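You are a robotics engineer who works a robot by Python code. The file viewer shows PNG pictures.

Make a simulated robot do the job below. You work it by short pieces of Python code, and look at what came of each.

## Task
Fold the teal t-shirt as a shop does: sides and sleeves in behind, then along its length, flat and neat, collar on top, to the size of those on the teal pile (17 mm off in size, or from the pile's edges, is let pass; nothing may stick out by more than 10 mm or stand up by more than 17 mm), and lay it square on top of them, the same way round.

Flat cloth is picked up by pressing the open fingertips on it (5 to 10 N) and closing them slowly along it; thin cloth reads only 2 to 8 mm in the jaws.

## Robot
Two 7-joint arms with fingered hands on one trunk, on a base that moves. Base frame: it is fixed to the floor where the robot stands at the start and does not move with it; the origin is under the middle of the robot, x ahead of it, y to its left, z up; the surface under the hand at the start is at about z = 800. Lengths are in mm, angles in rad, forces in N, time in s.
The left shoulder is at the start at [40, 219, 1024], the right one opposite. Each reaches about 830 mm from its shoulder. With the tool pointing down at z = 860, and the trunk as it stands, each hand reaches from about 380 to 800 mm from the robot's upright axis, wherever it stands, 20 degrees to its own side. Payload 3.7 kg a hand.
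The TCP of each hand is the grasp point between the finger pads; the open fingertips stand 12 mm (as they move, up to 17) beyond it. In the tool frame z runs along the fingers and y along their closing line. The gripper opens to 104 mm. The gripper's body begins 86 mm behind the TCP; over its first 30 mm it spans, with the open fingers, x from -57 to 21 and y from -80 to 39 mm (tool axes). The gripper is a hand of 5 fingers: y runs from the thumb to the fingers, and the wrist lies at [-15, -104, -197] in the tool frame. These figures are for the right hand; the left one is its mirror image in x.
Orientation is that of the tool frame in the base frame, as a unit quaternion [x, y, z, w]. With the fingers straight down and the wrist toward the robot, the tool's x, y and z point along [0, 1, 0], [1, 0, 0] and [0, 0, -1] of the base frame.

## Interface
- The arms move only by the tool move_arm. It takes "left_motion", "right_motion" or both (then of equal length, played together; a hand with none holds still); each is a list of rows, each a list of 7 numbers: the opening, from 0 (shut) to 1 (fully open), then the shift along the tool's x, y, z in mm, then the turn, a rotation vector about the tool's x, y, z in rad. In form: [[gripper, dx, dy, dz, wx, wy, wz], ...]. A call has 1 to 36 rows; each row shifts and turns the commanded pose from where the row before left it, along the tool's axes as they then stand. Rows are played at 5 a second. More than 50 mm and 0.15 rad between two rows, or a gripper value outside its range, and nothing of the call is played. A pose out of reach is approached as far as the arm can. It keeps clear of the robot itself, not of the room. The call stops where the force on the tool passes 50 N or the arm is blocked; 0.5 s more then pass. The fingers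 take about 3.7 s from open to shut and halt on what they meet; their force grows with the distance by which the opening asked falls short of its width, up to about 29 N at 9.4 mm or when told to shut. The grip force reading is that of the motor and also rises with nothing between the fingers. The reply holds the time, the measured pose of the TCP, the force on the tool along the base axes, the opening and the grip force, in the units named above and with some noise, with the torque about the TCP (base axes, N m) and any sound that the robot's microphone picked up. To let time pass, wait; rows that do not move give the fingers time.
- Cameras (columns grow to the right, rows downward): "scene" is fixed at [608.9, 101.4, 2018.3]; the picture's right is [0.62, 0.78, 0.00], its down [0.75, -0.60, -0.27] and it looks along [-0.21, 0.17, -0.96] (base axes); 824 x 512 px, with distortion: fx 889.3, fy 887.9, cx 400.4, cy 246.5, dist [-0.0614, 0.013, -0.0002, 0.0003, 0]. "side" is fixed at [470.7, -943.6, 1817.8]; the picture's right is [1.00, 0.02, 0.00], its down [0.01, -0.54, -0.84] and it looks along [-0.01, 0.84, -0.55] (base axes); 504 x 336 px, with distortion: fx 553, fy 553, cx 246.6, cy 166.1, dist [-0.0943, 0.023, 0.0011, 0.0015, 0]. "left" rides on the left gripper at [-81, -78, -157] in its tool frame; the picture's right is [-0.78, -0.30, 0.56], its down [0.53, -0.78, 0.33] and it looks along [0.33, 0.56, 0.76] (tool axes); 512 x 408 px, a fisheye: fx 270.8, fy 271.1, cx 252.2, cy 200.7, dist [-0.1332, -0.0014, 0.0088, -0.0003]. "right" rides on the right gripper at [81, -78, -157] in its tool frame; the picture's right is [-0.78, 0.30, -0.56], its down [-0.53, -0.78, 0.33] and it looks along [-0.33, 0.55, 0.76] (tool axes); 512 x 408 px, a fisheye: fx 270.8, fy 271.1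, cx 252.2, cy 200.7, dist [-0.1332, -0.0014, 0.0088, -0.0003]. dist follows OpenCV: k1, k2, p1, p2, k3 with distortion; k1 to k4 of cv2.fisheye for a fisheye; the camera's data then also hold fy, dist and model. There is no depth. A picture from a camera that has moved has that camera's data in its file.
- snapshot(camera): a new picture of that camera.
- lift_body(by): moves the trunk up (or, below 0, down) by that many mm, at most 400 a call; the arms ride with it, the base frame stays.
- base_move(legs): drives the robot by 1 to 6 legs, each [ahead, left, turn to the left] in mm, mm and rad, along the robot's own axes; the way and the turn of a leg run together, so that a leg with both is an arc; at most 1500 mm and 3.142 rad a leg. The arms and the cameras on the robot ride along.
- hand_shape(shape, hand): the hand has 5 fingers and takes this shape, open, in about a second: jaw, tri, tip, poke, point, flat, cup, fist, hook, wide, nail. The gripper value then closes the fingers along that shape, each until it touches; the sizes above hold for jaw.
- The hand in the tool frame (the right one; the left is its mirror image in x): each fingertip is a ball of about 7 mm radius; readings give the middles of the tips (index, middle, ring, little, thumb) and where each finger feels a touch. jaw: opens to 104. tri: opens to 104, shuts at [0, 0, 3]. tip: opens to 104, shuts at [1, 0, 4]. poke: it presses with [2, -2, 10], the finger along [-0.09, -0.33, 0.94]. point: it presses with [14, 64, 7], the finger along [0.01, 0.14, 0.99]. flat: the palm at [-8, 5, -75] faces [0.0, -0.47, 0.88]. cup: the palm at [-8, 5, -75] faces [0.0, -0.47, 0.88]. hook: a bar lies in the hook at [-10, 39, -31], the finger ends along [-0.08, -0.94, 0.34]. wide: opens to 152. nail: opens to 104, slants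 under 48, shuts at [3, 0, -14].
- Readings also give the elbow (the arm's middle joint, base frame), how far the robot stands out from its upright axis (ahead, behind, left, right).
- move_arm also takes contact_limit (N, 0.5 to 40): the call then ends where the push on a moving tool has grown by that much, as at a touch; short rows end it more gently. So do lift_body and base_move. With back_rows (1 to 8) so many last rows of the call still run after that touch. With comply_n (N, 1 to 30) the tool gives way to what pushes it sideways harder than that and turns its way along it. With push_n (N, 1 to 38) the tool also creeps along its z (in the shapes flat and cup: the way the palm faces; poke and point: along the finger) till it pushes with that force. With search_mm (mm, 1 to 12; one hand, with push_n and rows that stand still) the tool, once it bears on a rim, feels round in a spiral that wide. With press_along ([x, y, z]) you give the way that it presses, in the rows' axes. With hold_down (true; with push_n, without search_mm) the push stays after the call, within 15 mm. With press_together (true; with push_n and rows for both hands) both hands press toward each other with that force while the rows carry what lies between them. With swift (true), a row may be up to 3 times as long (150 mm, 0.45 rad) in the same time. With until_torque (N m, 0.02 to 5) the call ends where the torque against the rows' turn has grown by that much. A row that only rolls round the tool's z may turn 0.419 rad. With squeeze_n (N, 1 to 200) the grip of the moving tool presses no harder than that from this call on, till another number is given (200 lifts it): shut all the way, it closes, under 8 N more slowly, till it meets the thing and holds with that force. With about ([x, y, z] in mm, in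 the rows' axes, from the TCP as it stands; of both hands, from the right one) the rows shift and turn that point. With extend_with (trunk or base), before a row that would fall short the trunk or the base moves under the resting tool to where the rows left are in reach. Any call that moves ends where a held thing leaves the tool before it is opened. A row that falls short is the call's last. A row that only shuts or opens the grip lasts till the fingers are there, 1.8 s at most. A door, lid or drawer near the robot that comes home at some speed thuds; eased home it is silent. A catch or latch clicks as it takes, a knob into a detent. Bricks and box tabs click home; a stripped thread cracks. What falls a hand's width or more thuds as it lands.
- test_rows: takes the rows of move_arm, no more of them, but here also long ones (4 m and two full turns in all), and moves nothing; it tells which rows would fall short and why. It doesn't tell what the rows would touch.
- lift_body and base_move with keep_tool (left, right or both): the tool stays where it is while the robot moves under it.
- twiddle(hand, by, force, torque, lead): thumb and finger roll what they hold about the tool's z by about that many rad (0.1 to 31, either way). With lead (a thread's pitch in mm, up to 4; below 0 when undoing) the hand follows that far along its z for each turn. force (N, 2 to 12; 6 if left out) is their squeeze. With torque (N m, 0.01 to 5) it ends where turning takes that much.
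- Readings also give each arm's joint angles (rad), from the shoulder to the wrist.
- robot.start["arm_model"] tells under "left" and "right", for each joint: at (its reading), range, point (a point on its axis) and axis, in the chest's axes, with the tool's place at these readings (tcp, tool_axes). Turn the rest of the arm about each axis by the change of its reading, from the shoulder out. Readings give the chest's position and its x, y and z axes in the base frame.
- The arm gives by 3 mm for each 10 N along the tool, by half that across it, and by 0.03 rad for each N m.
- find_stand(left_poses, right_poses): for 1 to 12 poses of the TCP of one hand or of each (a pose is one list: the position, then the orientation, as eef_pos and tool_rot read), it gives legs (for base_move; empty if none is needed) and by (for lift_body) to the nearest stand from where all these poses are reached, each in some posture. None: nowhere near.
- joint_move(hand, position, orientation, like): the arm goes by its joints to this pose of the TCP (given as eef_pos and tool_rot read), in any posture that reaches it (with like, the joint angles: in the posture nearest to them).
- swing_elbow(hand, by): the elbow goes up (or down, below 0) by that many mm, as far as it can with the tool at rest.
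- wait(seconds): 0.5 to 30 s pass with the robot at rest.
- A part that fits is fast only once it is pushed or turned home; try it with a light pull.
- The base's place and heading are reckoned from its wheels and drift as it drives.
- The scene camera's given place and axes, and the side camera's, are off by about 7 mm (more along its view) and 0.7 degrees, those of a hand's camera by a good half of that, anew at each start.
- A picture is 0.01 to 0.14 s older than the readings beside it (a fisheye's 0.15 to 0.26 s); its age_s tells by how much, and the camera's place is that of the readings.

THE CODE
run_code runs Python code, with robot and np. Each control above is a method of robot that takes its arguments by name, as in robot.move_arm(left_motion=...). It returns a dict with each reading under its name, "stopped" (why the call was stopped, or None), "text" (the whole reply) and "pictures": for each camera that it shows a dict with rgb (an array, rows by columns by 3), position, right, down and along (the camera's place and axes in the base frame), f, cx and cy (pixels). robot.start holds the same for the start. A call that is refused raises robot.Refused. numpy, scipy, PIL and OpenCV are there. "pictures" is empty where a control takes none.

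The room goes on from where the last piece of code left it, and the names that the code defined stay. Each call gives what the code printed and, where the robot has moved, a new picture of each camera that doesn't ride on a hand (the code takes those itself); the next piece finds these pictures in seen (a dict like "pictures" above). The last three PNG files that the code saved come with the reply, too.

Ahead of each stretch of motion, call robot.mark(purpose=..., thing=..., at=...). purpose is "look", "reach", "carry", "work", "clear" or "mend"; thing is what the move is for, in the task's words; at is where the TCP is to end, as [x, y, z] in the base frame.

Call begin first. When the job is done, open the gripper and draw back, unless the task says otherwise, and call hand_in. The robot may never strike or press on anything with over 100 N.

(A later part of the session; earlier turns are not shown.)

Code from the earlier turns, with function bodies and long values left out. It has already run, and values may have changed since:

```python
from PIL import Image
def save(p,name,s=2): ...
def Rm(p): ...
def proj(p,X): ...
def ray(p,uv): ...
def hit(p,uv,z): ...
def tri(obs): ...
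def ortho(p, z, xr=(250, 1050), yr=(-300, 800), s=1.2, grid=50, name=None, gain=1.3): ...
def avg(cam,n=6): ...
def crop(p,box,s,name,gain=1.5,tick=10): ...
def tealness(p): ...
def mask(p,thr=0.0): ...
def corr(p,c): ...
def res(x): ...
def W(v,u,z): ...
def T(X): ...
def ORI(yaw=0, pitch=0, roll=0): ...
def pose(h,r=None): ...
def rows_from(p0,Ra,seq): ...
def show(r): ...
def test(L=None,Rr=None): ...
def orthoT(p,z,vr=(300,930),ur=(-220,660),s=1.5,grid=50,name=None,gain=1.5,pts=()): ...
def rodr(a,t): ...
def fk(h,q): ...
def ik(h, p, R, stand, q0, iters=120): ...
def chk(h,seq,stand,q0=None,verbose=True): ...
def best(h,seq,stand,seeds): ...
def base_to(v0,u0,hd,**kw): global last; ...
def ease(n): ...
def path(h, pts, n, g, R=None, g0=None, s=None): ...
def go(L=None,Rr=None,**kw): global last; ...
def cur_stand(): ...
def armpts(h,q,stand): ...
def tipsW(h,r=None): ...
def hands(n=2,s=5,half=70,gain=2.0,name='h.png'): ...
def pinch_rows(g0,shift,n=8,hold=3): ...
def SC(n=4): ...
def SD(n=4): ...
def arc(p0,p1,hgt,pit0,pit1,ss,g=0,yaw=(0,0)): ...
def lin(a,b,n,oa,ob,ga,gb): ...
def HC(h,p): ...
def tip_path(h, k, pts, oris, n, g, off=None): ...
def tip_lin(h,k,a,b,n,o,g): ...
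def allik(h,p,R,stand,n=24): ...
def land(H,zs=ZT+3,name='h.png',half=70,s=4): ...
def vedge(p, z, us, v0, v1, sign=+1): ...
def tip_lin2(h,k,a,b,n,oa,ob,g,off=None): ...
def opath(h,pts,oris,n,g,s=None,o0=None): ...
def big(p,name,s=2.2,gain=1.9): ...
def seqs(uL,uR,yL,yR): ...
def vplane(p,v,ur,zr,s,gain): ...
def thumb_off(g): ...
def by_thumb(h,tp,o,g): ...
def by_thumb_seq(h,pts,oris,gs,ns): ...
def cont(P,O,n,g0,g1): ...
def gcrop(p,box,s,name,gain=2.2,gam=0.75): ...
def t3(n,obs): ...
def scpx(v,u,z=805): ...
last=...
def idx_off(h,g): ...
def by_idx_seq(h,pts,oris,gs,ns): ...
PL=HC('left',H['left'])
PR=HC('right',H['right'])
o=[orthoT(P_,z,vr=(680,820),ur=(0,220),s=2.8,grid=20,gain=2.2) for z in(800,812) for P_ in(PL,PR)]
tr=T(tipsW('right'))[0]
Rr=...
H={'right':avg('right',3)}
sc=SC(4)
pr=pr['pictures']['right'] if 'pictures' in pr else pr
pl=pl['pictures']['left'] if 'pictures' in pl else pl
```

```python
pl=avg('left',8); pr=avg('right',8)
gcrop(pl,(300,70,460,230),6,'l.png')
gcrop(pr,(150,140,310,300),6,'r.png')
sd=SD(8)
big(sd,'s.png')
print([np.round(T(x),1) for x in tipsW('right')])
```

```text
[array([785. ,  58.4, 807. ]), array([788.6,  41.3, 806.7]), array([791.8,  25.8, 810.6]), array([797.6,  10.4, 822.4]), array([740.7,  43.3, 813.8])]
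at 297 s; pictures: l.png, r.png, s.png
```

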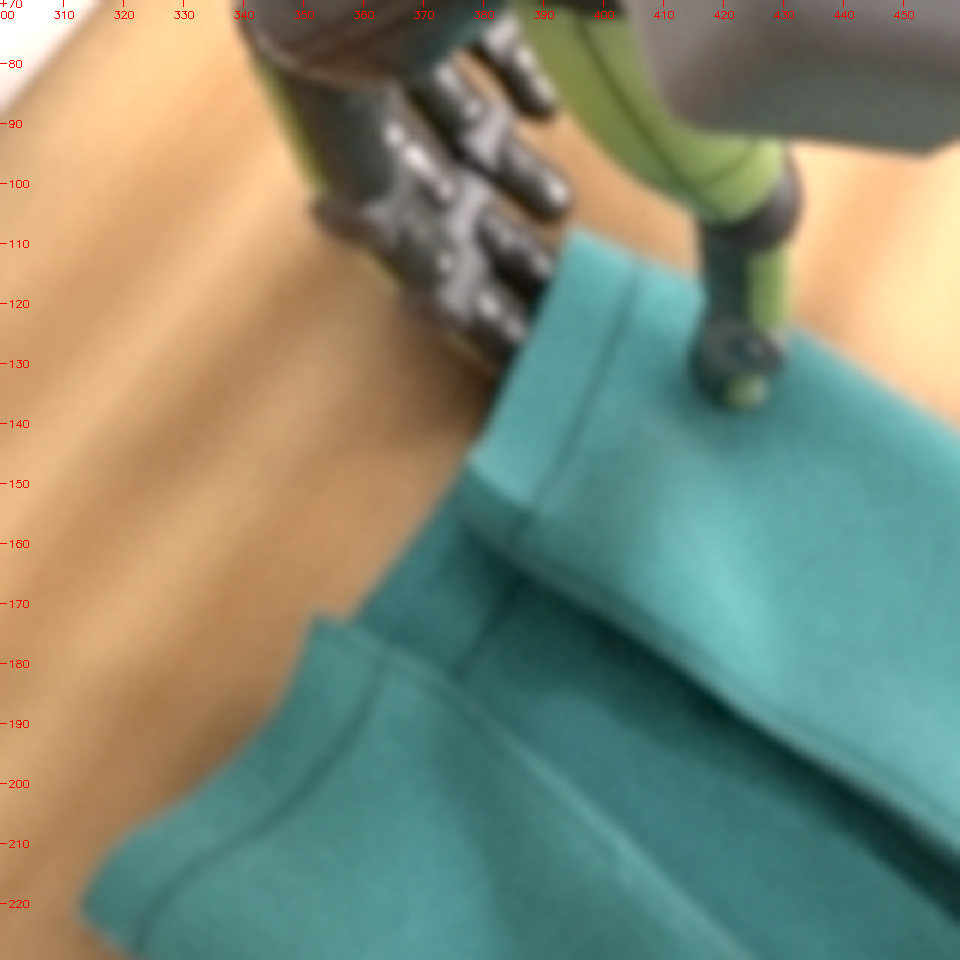

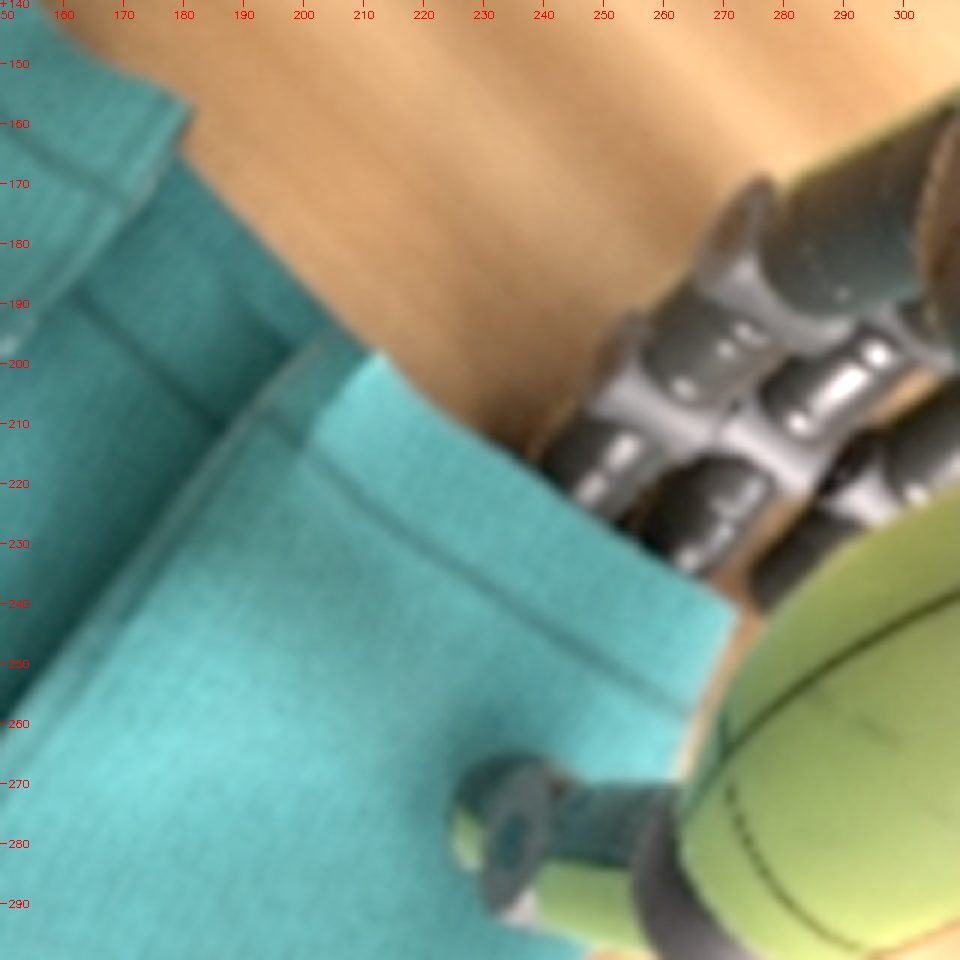

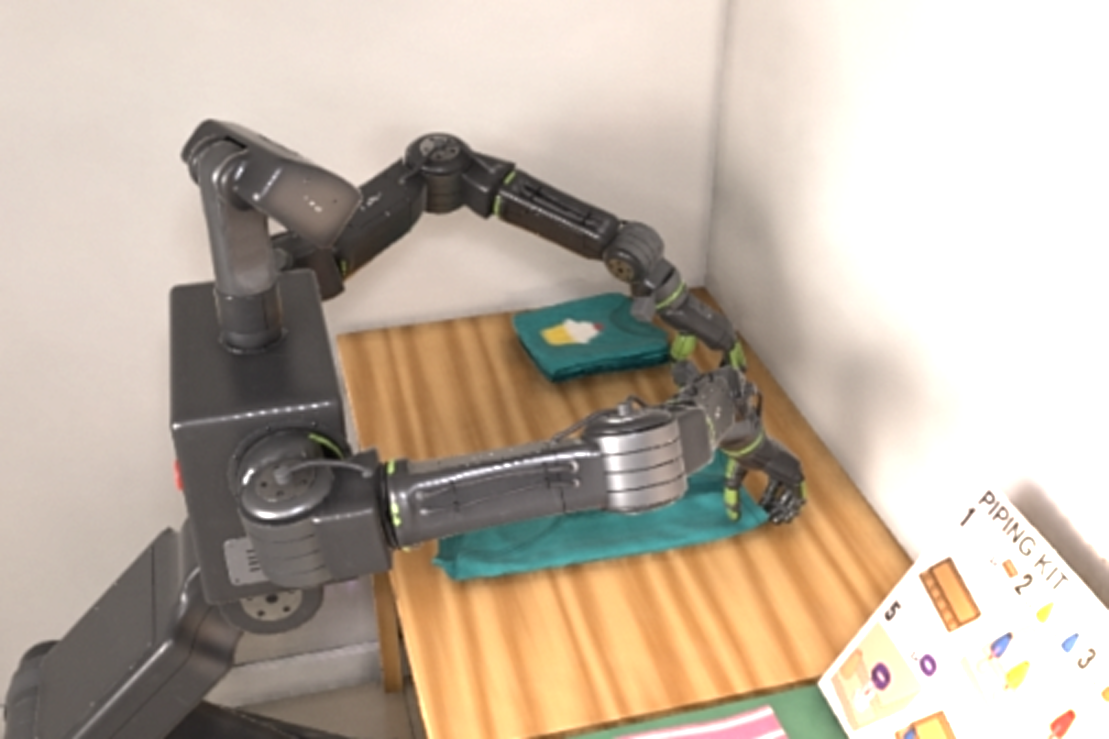

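```python
def pseq(seq):
    for p,R_,g in seq:
        print(np.round(T(p),1), round(g,3))
try:
    s=by_idx_seq('right',[(785,58.4,807),(783,58,804.6),(762,55,805)],[(10,-7),(10,-9),(10,-14)],[0.3,0.28,0.0],[2,6])
    pseq(s)
except Exception as e:
    print('err',e)
import dis
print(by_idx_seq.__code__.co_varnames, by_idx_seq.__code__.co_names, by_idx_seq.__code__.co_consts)
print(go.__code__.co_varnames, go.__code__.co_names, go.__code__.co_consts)
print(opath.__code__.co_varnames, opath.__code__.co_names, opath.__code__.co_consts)
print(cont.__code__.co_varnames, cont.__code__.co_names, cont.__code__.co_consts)
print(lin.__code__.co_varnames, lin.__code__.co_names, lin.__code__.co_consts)
print(thumb_off(0.3), thumb_off(0), idx_off('right',0.3), idx_off('right',0), idx_off('left',0))
```

```text
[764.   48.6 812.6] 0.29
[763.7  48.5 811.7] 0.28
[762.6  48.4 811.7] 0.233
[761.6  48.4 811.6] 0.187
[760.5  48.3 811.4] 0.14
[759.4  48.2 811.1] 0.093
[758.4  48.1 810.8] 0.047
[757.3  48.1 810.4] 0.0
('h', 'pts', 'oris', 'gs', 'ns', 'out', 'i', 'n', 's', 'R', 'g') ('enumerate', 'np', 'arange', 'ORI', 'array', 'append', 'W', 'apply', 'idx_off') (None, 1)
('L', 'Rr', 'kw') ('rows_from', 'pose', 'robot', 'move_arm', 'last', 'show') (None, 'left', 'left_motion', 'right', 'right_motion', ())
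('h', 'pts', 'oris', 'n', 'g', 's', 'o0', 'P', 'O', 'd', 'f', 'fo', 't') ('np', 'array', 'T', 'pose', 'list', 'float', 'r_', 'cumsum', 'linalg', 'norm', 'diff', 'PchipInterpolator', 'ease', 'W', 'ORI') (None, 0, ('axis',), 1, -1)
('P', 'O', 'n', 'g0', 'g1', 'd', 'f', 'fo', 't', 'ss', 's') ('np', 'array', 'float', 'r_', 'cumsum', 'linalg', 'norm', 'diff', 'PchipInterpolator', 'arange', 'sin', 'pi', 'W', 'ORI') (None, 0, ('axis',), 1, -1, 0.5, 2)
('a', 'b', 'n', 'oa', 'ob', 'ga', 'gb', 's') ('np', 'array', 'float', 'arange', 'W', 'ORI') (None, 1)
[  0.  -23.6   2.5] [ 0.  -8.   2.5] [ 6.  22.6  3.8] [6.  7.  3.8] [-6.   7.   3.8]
at 297 s; pictures: none, as the robot has not moved
```

```python
robot.mark(purpose='reach',thing='teal t-shirt (hem, right corner)',at=list(map(float,W(757,48,811))))
s=by_idx_seq('right',[(785,58.4,807),(783.5,58,804.6),(762,55,805.2)],[(10,-7),(10,-9),(10,-15)],[0.3,0.29,0.0],[2,7])
s+= [s[-1]]*3
go(None,s,squeeze_n=14)
print(last['stopped'])
print([np.round(T(x),1) for x in tipsW('right')])
pl=avg('left',6); pr=avg('right',6)
gcrop(pl,(300,70,460,230),6,'l.png')
gcrop(pr,(150,140,310,300),6,'r.png')
print(last['text'])
```

```text
left vuz [761.8 236.4 880.6] F [-0.2, -0.1, 0.1] open 31.2 grip 0.1 elbow [ 447.  472. 1142.] q [1.813, 0.677, -1.97, 1.497, 1.456, -0.761, 0.548]
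right vuz [757.7  48.2 812.4] F [0.8, 0.0, 3.2] open 4.4 grip 14.5 elbow [ 509. -178. 1113.] q [1.677, 0.14, -1.997, 1.068, 1.578, -0.977, 0.815]
t 299.9 stopped None base [127.2, 111.6, 0.28] chest [129.8, 111.7, 1086.7]
None
[array([763.4,  55.4, 806.6]), array([767.5,  38.7, 807. ]), array([766. ,  22.2, 810.7]), array([772.8,   8.2, 821.9]), array([754.8,  48.5, 812.7])]
t: 299.9
left_eef_pos: [664.2, 441.6, 880.6]
left_tool_rot: [0.741, 0.672, -0.001, 0.0]
left_wrist_force: [-0.2, -0.1, 0.1]
left_mean force: [0.12, -0.05, 0.07]
left_ft_torque: [0.0, -0.01, 0.01]
left_opening: 31.2
left_grip_force: 0.1
left_shape: jaw
left_fingertips: [[-6.1, 23.9, 3.9], [10.5, 23.4, 3.7], [28.6, 24.3, 0.4], [43.0, 26.4, -12.1], [-0.3, -24.0, 3.2]]
left_joint angles: [1.813, 0.677, -1.97, 1.497, 1.456, -0.761, 0.548]
left_elbow: [295.9, 579.0, 1142.0]
right_eef_pos: [713.4, 259.9, 812.4]
right_tool_rot: [0.524, 0.842, -0.107, -0.069]
right_wrist_force: [0.8, 0.0, 3.2]
right_mean force: [0.35, 0.31, 2.42]
right_ft_torque: [-0.02, 0.03, 0.0]
right_opening: 4.4
right_grip_force: 14.5
right_shape: jaw
right_fingertips: [[6.1, 8.0, 3.9], [-11.0, 9.1, 3.2], [-27.0, 4.0, 0.6], [-41.9, 5.3, -11.4], [0.8, -2.8, 0.4]]
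right_joint angles: [1.677, 0.14, -1.997, 1.068, 1.578, -0.977, 0.815]
right_elbow: [538.0, -27.0, 1113.0]
right joints allow a turn about the tool's z of: [1.047, -1.047]
trunk travel left (down, up): [-324.0, 147.0]
robot x, y, heading: [127.2, 111.6, 0.28]
stands out: [680.0, 390.0, 480.0, 320.0]
chest position: [129.8, 111.7, 1086.7]
chest axes: [[0.9602, 0.2794, -0.0027], [-0.2794, 0.9602, -0.001], [0.0023, 0.0017, 1.0]]
at 300 s; pictures: scene, side, l.png, r.png
```

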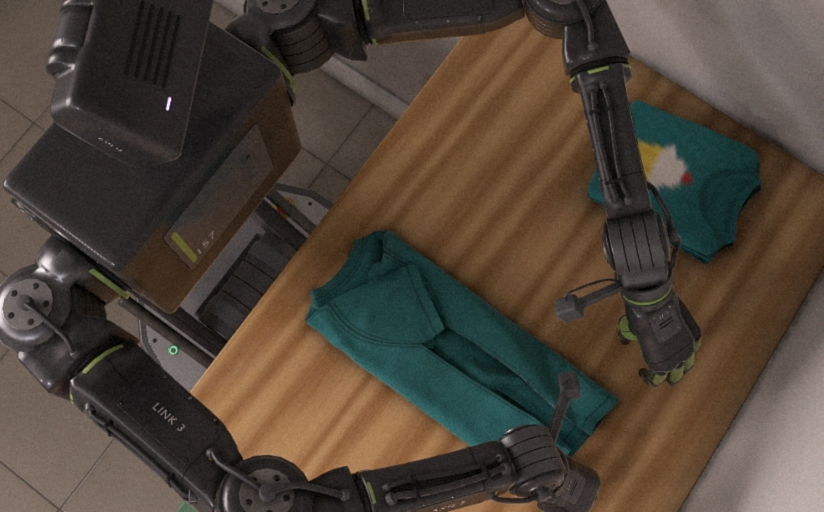

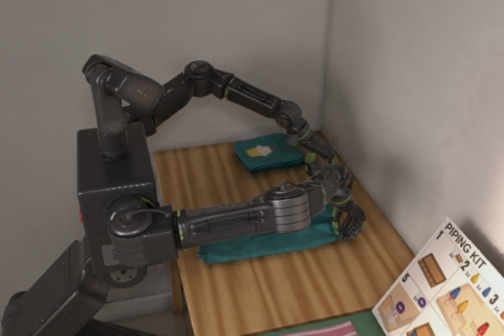

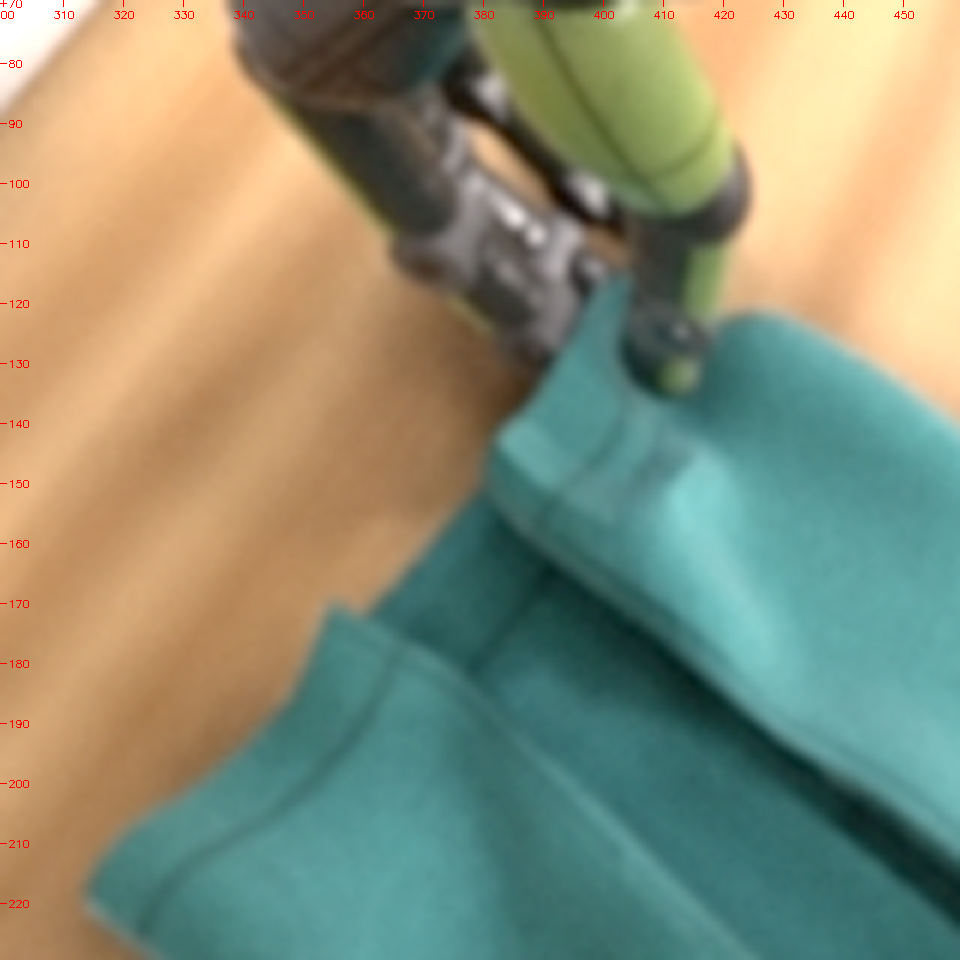

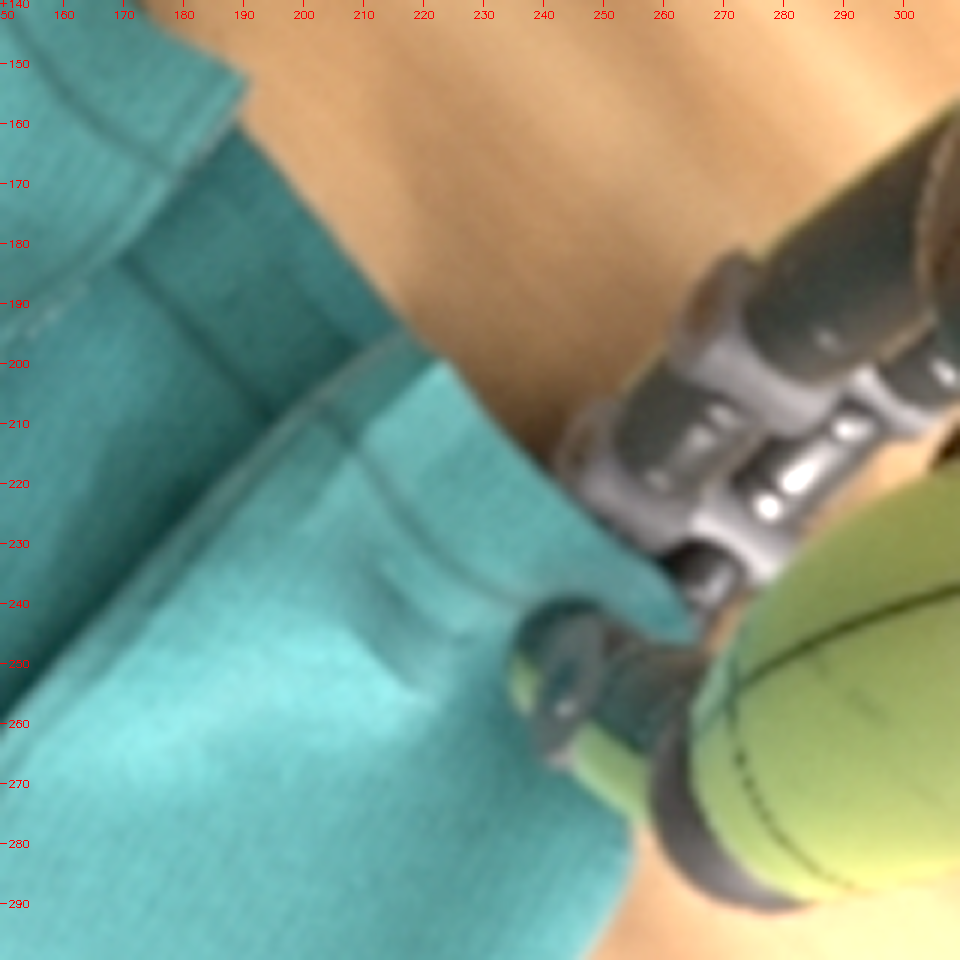

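```python
sc=SC(6)
gcrop(sc,(540,350,660,470),8,'s.png')
gcrop(pr,(90,70,250,230),6,'r.png')
def camT(h,p,R_):
    c=np.array([81 if h=='right' else -81,-78,-157.])
    return T(p+R_.apply(c))
for pr_,pl_ in [(10,-8),(12,-8),(12,-15),(5,-15)]:
    a=camT('right',W(757,48,822),ORI(10,pr_)); b=camT('left',W(765,174,814),ORI(-10,pl_))
    print(pr_,pl_,np.round(a),np.round(b),np.linalg.norm(a-b))
```

```text
10 -8 [640. 110. 963.] [696. 104. 980.] 58.83975073643834
12 -8 [636. 109. 959.] [696. 104. 980.] 64.44808855431313
12 -15 [636. 109. 959.] [717. 100. 986.] 85.74950294987318
5 -15 [653. 112. 972.] [717. 100. 986.] 66.41449614493814
at 300 s; pictures: s.png, r.png
```

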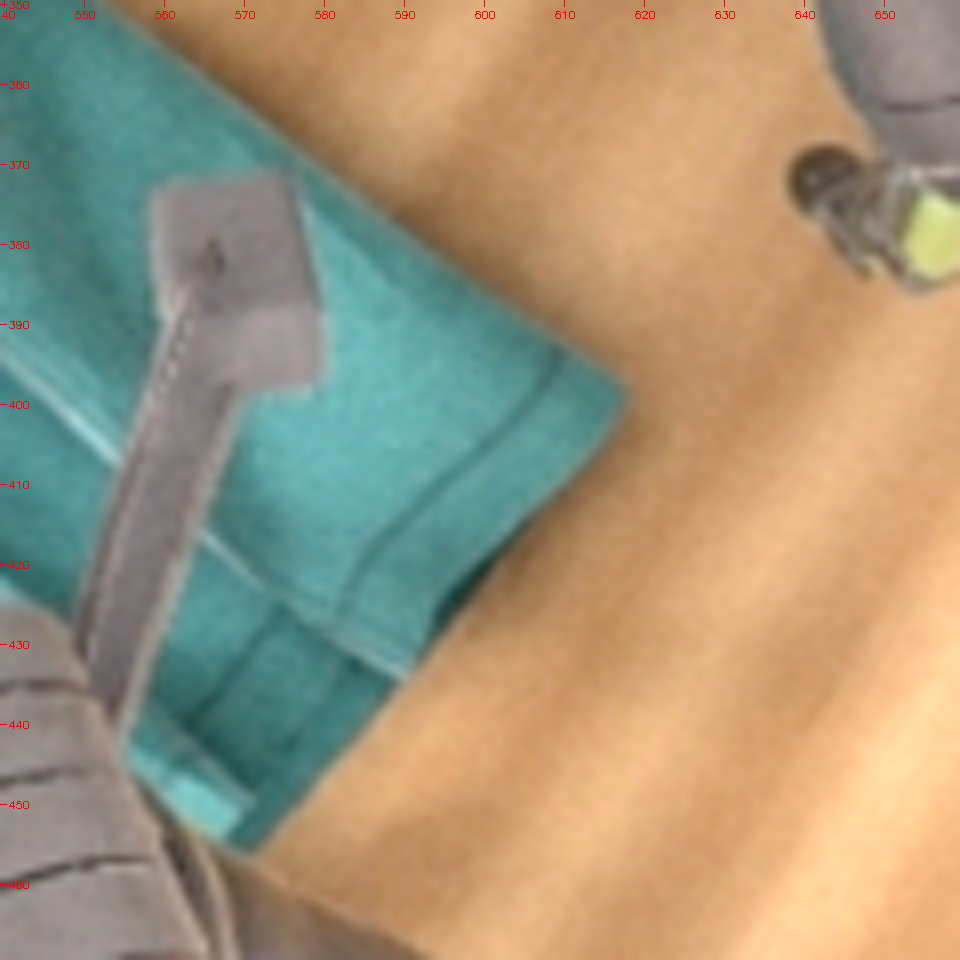

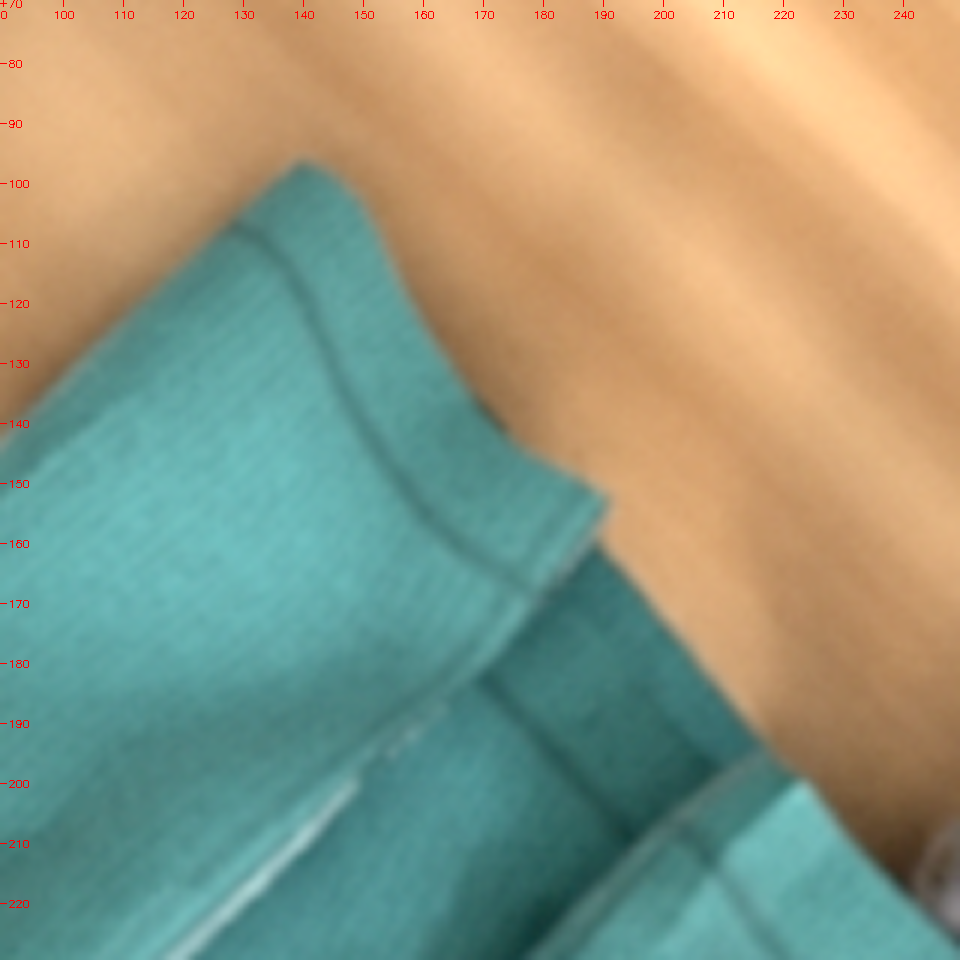

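```python
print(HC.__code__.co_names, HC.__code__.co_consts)
hl=HC('left',pl); hr=HC('right',pr)
t3('Lcorner',[(hl,(313,219)),(hr,(139,96)),(sc,(618.5,399))])
t3('Lcorner l+s',[(hl,(313,219)),(sc,(618.5,399))])
t3('Lcorner l+r raw',[(pl,(313,219)),(pr,(139,96))])
t3('flap in',[(hl,(354,170)),(hr,(191,152)),(sc,(591,434))])
t3('flap in raw',[(pl,(354,170)),(pr,(191,152))])
for z in (800,805,810,815):
    print(z,np.round(T(hit(pl,(313,219),z)),1),np.round(T(hit(pl,(354,170),z)),1), np.round(T(hit(sc,(603,417),z)),1))
```

```text
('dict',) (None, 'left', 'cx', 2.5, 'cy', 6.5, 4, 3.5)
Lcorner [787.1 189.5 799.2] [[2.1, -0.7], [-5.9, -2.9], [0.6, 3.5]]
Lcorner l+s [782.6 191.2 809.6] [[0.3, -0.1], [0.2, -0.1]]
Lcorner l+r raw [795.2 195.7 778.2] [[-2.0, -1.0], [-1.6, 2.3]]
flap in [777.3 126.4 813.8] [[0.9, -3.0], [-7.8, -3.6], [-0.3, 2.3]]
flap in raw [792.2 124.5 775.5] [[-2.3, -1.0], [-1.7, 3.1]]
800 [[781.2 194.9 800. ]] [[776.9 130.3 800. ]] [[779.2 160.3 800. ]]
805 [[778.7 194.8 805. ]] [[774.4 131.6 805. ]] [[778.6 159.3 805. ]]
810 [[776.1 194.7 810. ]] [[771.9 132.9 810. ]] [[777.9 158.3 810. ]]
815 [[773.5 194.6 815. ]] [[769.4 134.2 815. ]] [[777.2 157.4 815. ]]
at 300 s; pictures: none, as the robot has not moved
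```

```python
Rl=ORI(-10,-9); g=0.32
pi_=W(792,165,806.0)
pt=pi_-Rl.apply(idx_off('left',g)); print(T(pt))
tt=T(pt)
n=11
Ls=opath('left',[(tt[0]+3,tt[1]+14,850),(tt[0]+2,tt[1]+1,826),tuple(tt)],[(-16,-7),(-11,-9),(-10,-9)],n,g,o0=(-22,0))
Rs=opath('right',[(755,48,822)],[(10,10)],7,0.0,o0=(10,-15))
Rs+= [Rs[-1]]*(n-7)
for a,b in zip(Ls,Rs):
    ca=camT('left',a[0],a[1]); cb=camT('right',b[0],b[1])
    print(np.round(T(a[0])),np.round(T(b[0])),np.round(ca-cb),round(np.linalg.norm(ca-cb)))
print(test(Ls,Rs))
```

```text
[770.63307967 174.86012422 813.45132645]
[763. 234. 880.] [758.  48. 813.] [-44.  66.  53.] 96
[765. 228. 878.] [757.  48. 814.] [-29.  60.  54.] 86
[768. 219. 874.] [757.  48. 816.] [-7. 51. 55.] 75
[770. 209. 868.] [756.  48. 818.] [16. 41. 55.] 70
[773. 199. 860.] [756.  48. 820.] [37. 29. 54.] 72
[774. 190. 851.] [755.  48. 821.] [52. 19. 52.] 76
[773. 182. 842.] [755.  48. 822.] [62.  8. 45.] 77
[773. 177. 831.] [755.  48. 822.] [66. -1. 35.] 75
[772. 175. 822.] [755.  48. 822.] [67. -4. 26.] 72
[771. 175. 816.] [755.  48. 822.] [67. -5. 20.] 70
[771. 175. 813.] [755.  48. 822.] [66. -5. 18.] 69
every row is in reach
left fingertips at the last pose, as now bent (base frame): [[714.0, 381.0, 806.0], [711.0, 398.0, 806.0], [711.0, 415.0, 810.0], [713.0, 430.0, 821.0], [666.0, 381.0, 814.0]]
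right fingertips at the last pose, as now bent (base frame): [[716.0, 267.0, 818.0], [723.0, 252.0, 819.0], [726.0, 236.0, 821.0], [733.0, 222.0, 834.0], [708.0, 258.0, 820.0]]
None
at 300 s; pictures: scene, side
```

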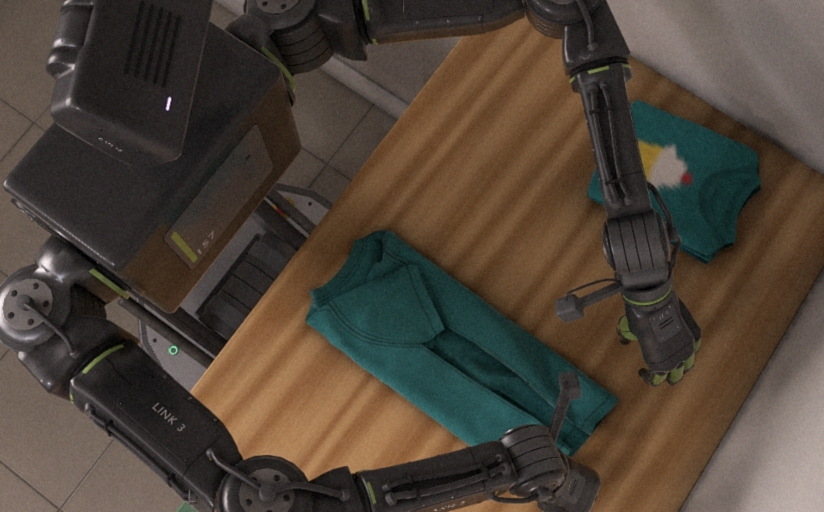

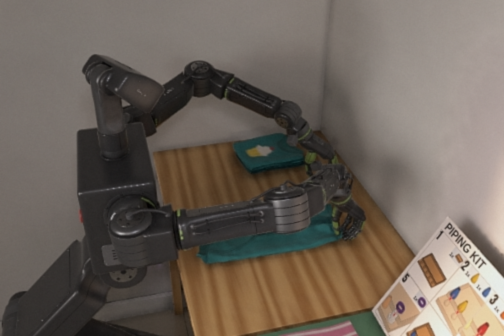

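```python
robot.mark(purpose='reach',thing='teal t-shirt (hem, left corner)',at=list(map(float,pt)))
go(Ls,Rs)
print([np.round(T(x),1) for x in tipsW('left')])
pl=avg('left',6); pr=avg('right',6)
big(pl,'l.png'); big(pr,'r.png')
```

```text
left vuz [770.4 174.2 813.6] F [0.0, 0.1, 0.8] open 31.2 grip 0.0 elbow [ 494.  390. 1119.] q [1.709, 0.382, -2.025, 1.262, 1.456, -0.862, 0.822]
right vuz [754.4  47.3 821. ] F [-0.1, 0.3, -0.1] open 4.0 grip 13.9 elbow [ 499. -229. 1122.] q [1.717, 0.305, -2.065, 1.548, 0.803, -0.857, 1.531]
t 302.5 stopped None base [127.2, 111.6, 0.28] chest [130.4, 110.9, 1085.7]
[array([792. , 164.2, 806. ]), array([794.4, 180.6, 806.2]), array([798.9, 198.2, 809.3]), array([805.4, 211.7, 821.3]), array([746.5, 178.1, 814.2])]
at 303 s; pictures: scene, side, l.png, r.png
```

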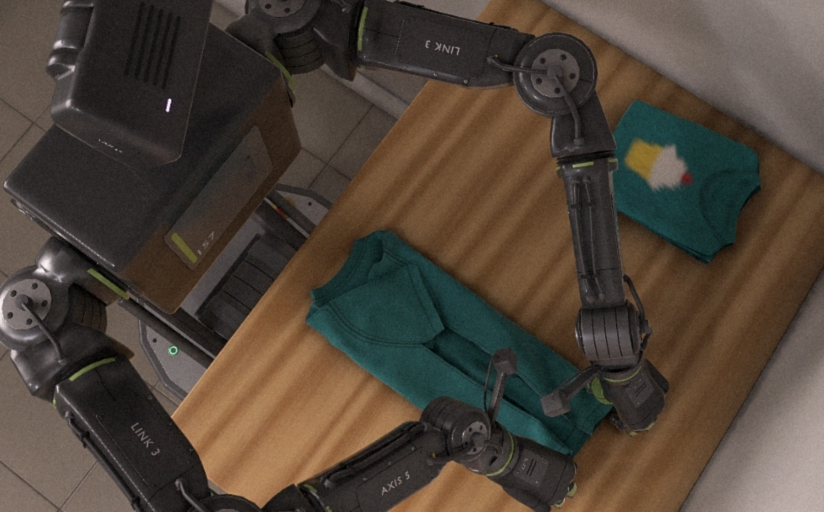

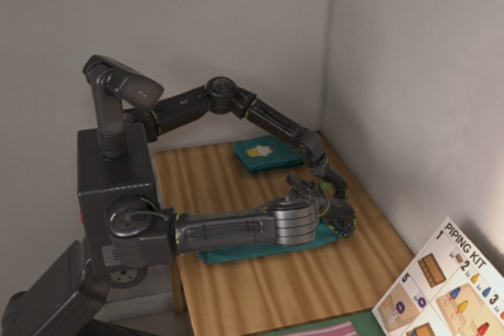

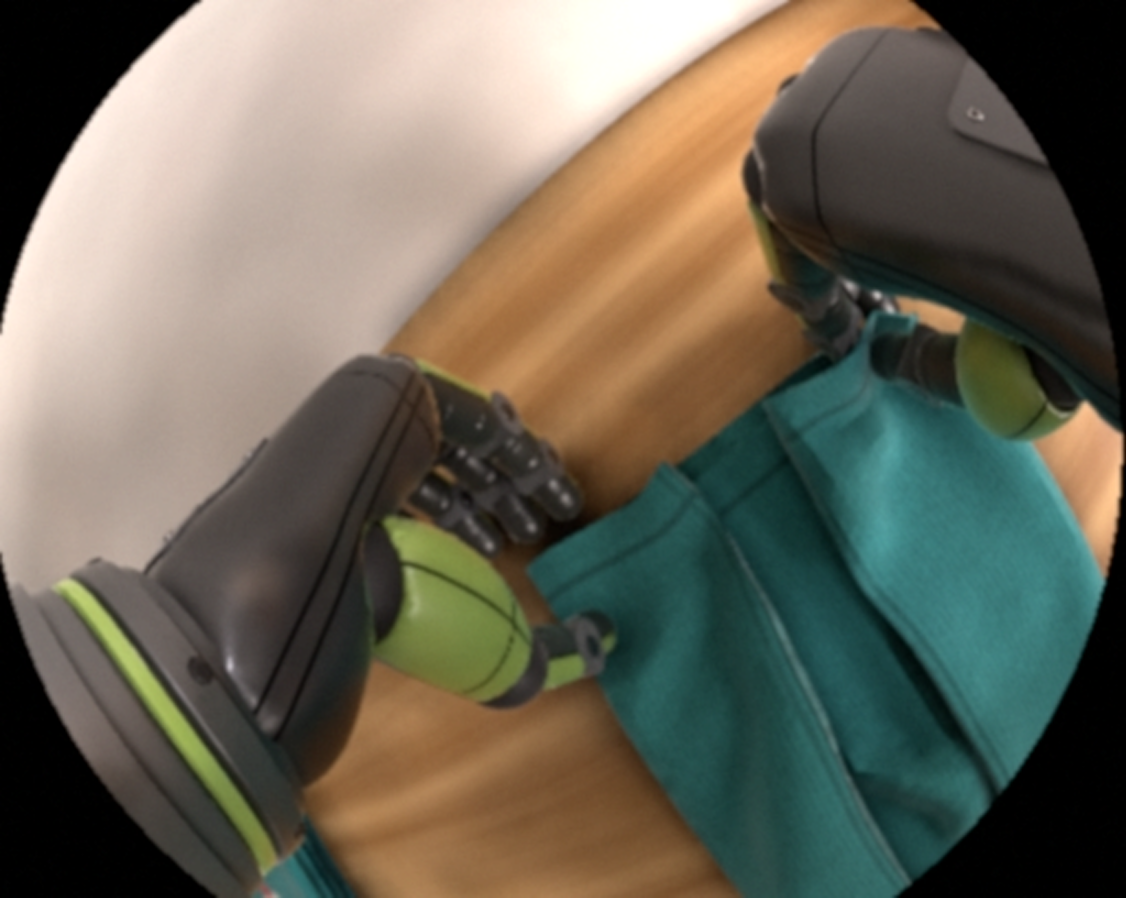

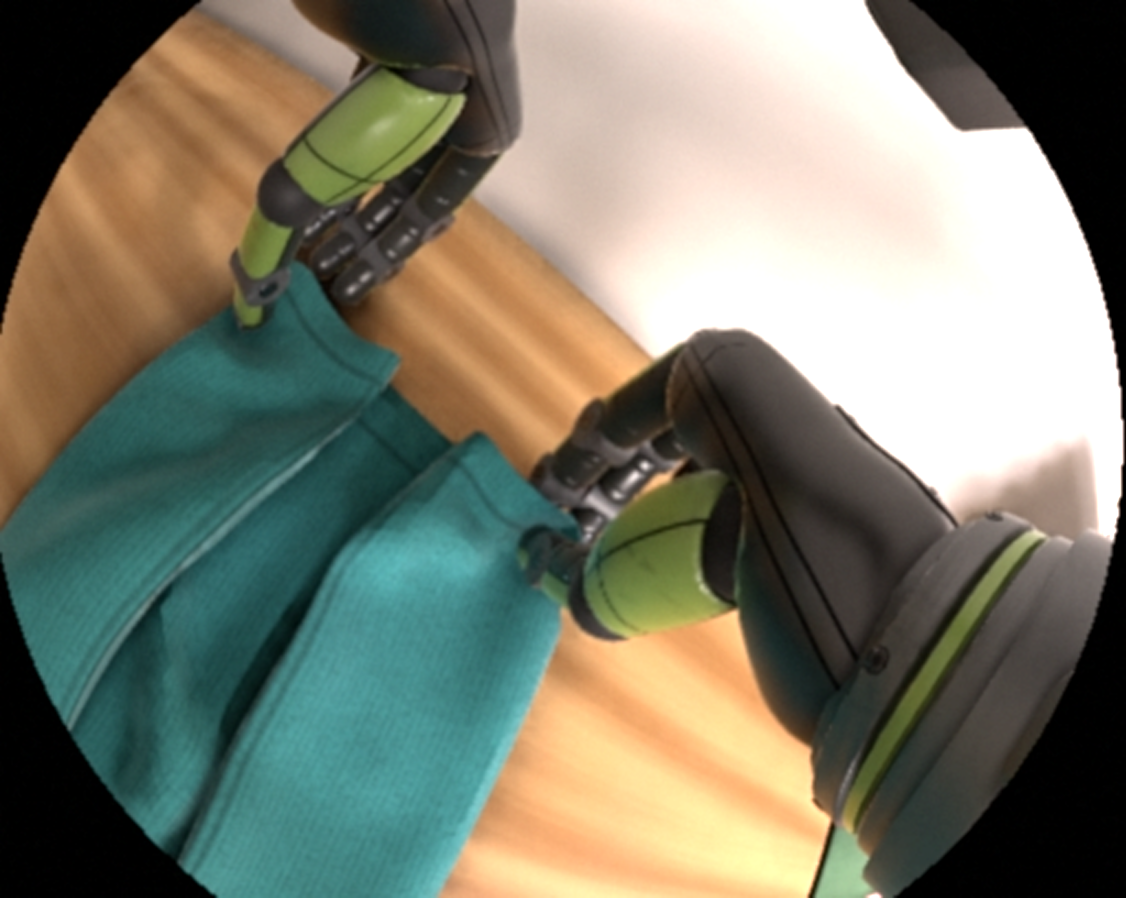

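```python
pl=avg('left',12)
gcrop(pl,(320,100,440,220),8,'l.png',gain=3.0,gam=0.65)
sc=SC(8)
gcrop(sc,(530,400,630,500),9,'s.png',gain=3.0,gam=0.65)
sd=SD(12)
gcrop(sd,(310,195,370,255),15,'d.png',gain=3.0,gam=0.65)
```

```text
at 303 s; pictures: l.png, s.png, d.png
```

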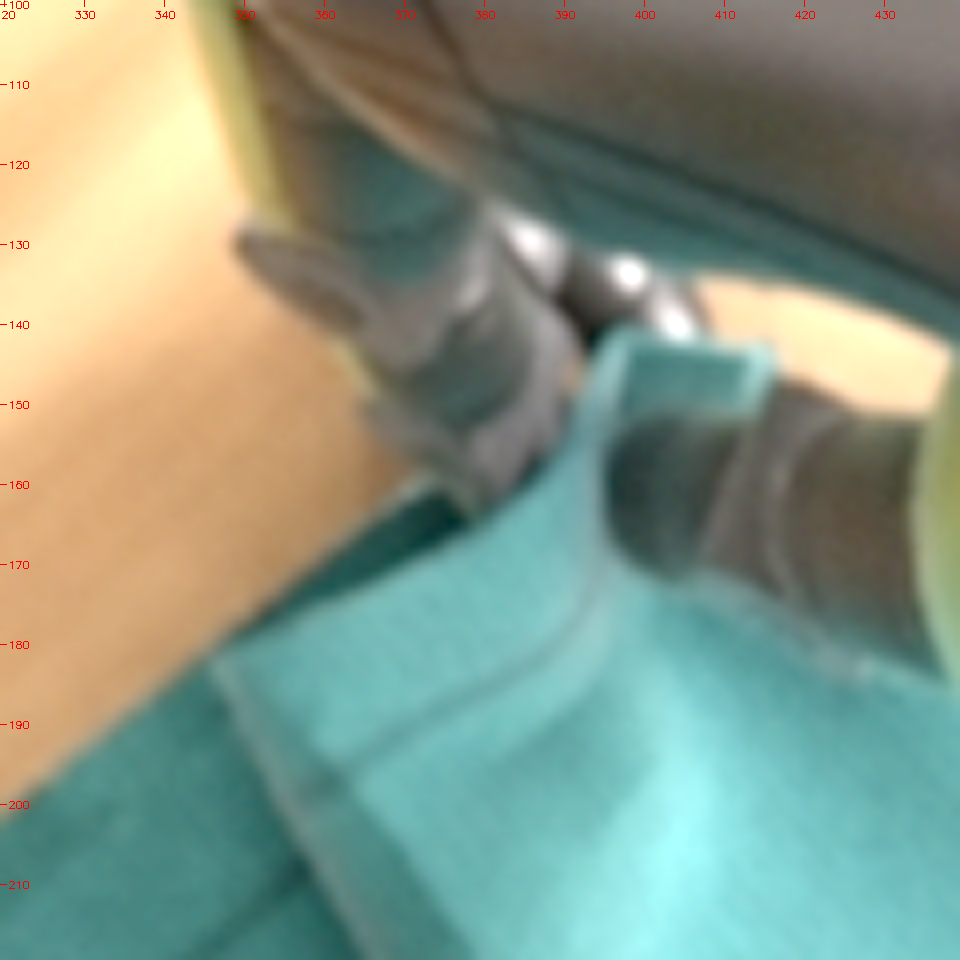

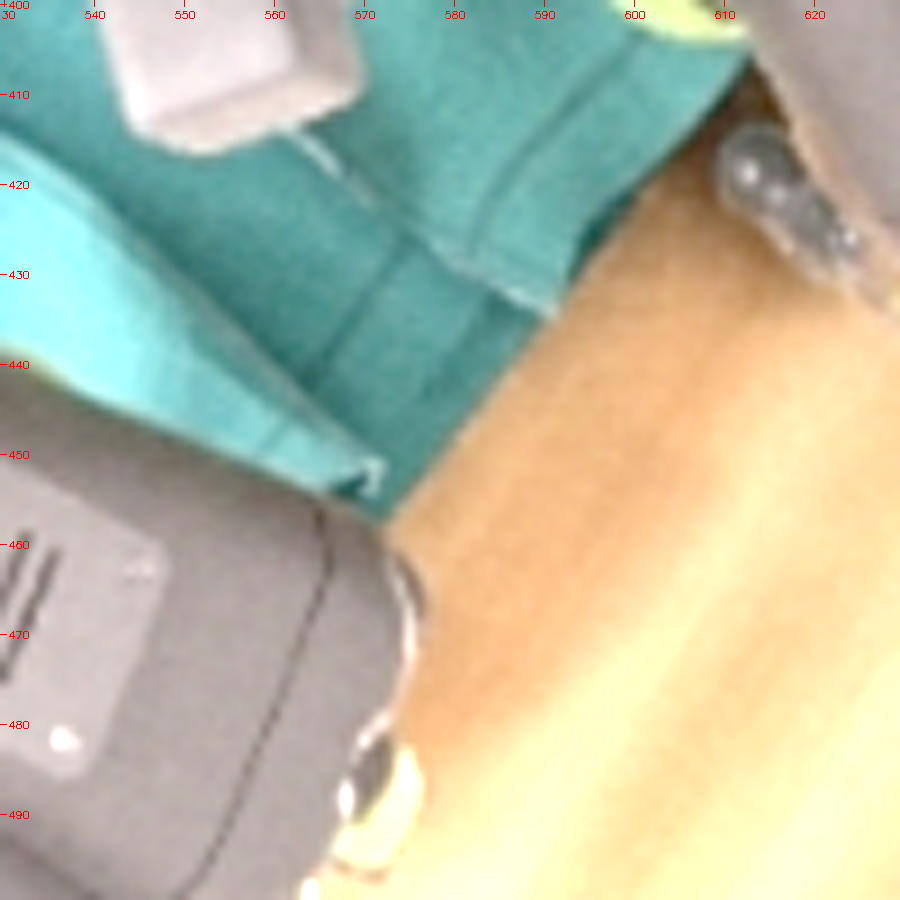

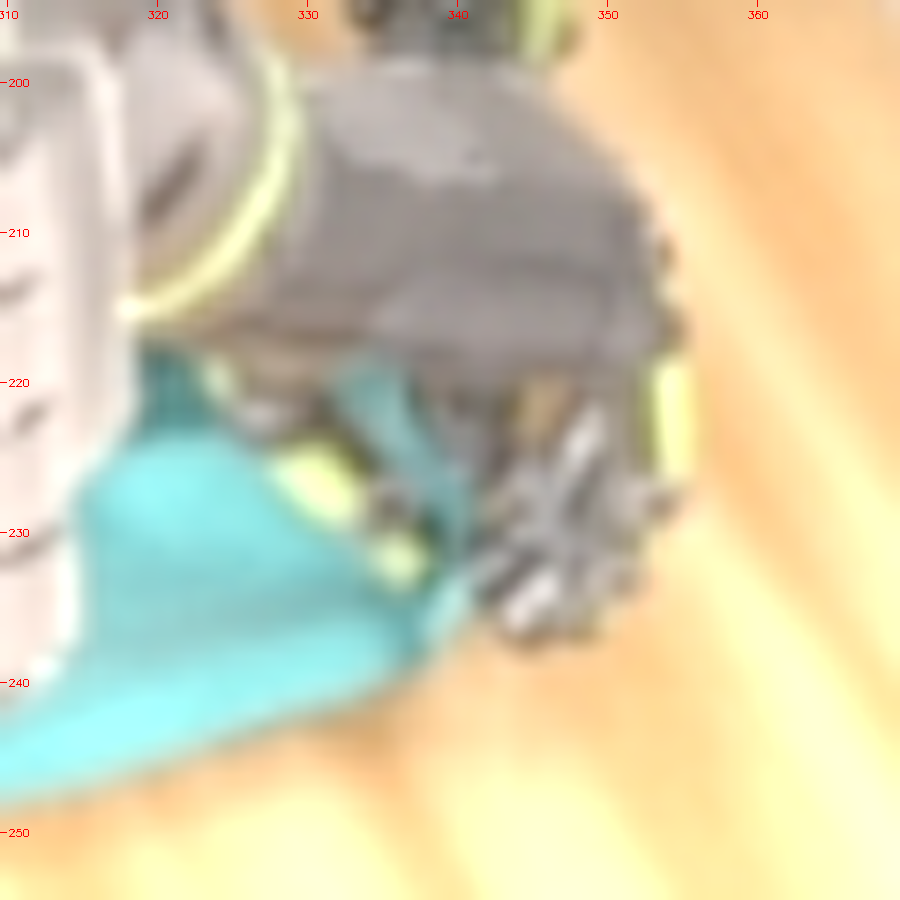

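```python
robot.mark(purpose='reach',thing='teal t-shirt (hem, left corner)',at=list(map(float,W(757,173,811))))
s=by_idx_seq('left',[(792,164.2,806),(788.5,164,804.2),(762,165.5,804.8)],[(-10,-9),(-10,-10),(-10,-15)],[0.32,0.30,0.0],[2,7])
s+= [s[-1]]*3
go(s,None,squeeze_n=14)
print([np.round(T(x),1) for x in tipsW('left')])
pl=avg('left',6); pr=avg('right',6)
gcrop(pl,(200,150,380,330),5.5,'l.png',gain=2.6); gcrop(pr,(80,70,260,250),5.5,'r.png',gain=2.6)
sc=SC(6)
gcrop(sc,(540,370,660,490),8,'s.png',gain=2.8,gam=0.7)
```

```text
left vuz [758.3 172.4 811. ] F [0.2, 0.1, 1.8] open 5.9 grip 14.3 elbow [ 496.  380. 1116.] q [1.695, 0.353, -2.0, 1.208, 1.545, -0.956, 0.75]
right vuz [754.4  47.2 820.8] F [-0.1, 0.5, 0.0] open 4.0 grip 13.9 elbow [ 499. -229. 1122.] q [1.717, 0.305, -2.065, 1.548, 0.803, -0.857, 1.529]
t 305.4 stopped None base [127.2, 111.6, 0.28] chest [130.4, 110.8, 1085.7]
[array([766. , 164.8, 804.5]), array([767. , 182. , 806.8]), array([767.3, 199.2, 810.5]), array([775.6, 213. , 820.9]), array([756., 172., 811.])]
at 305 s; pictures: scene, side, l.png, r.png, s.png
```

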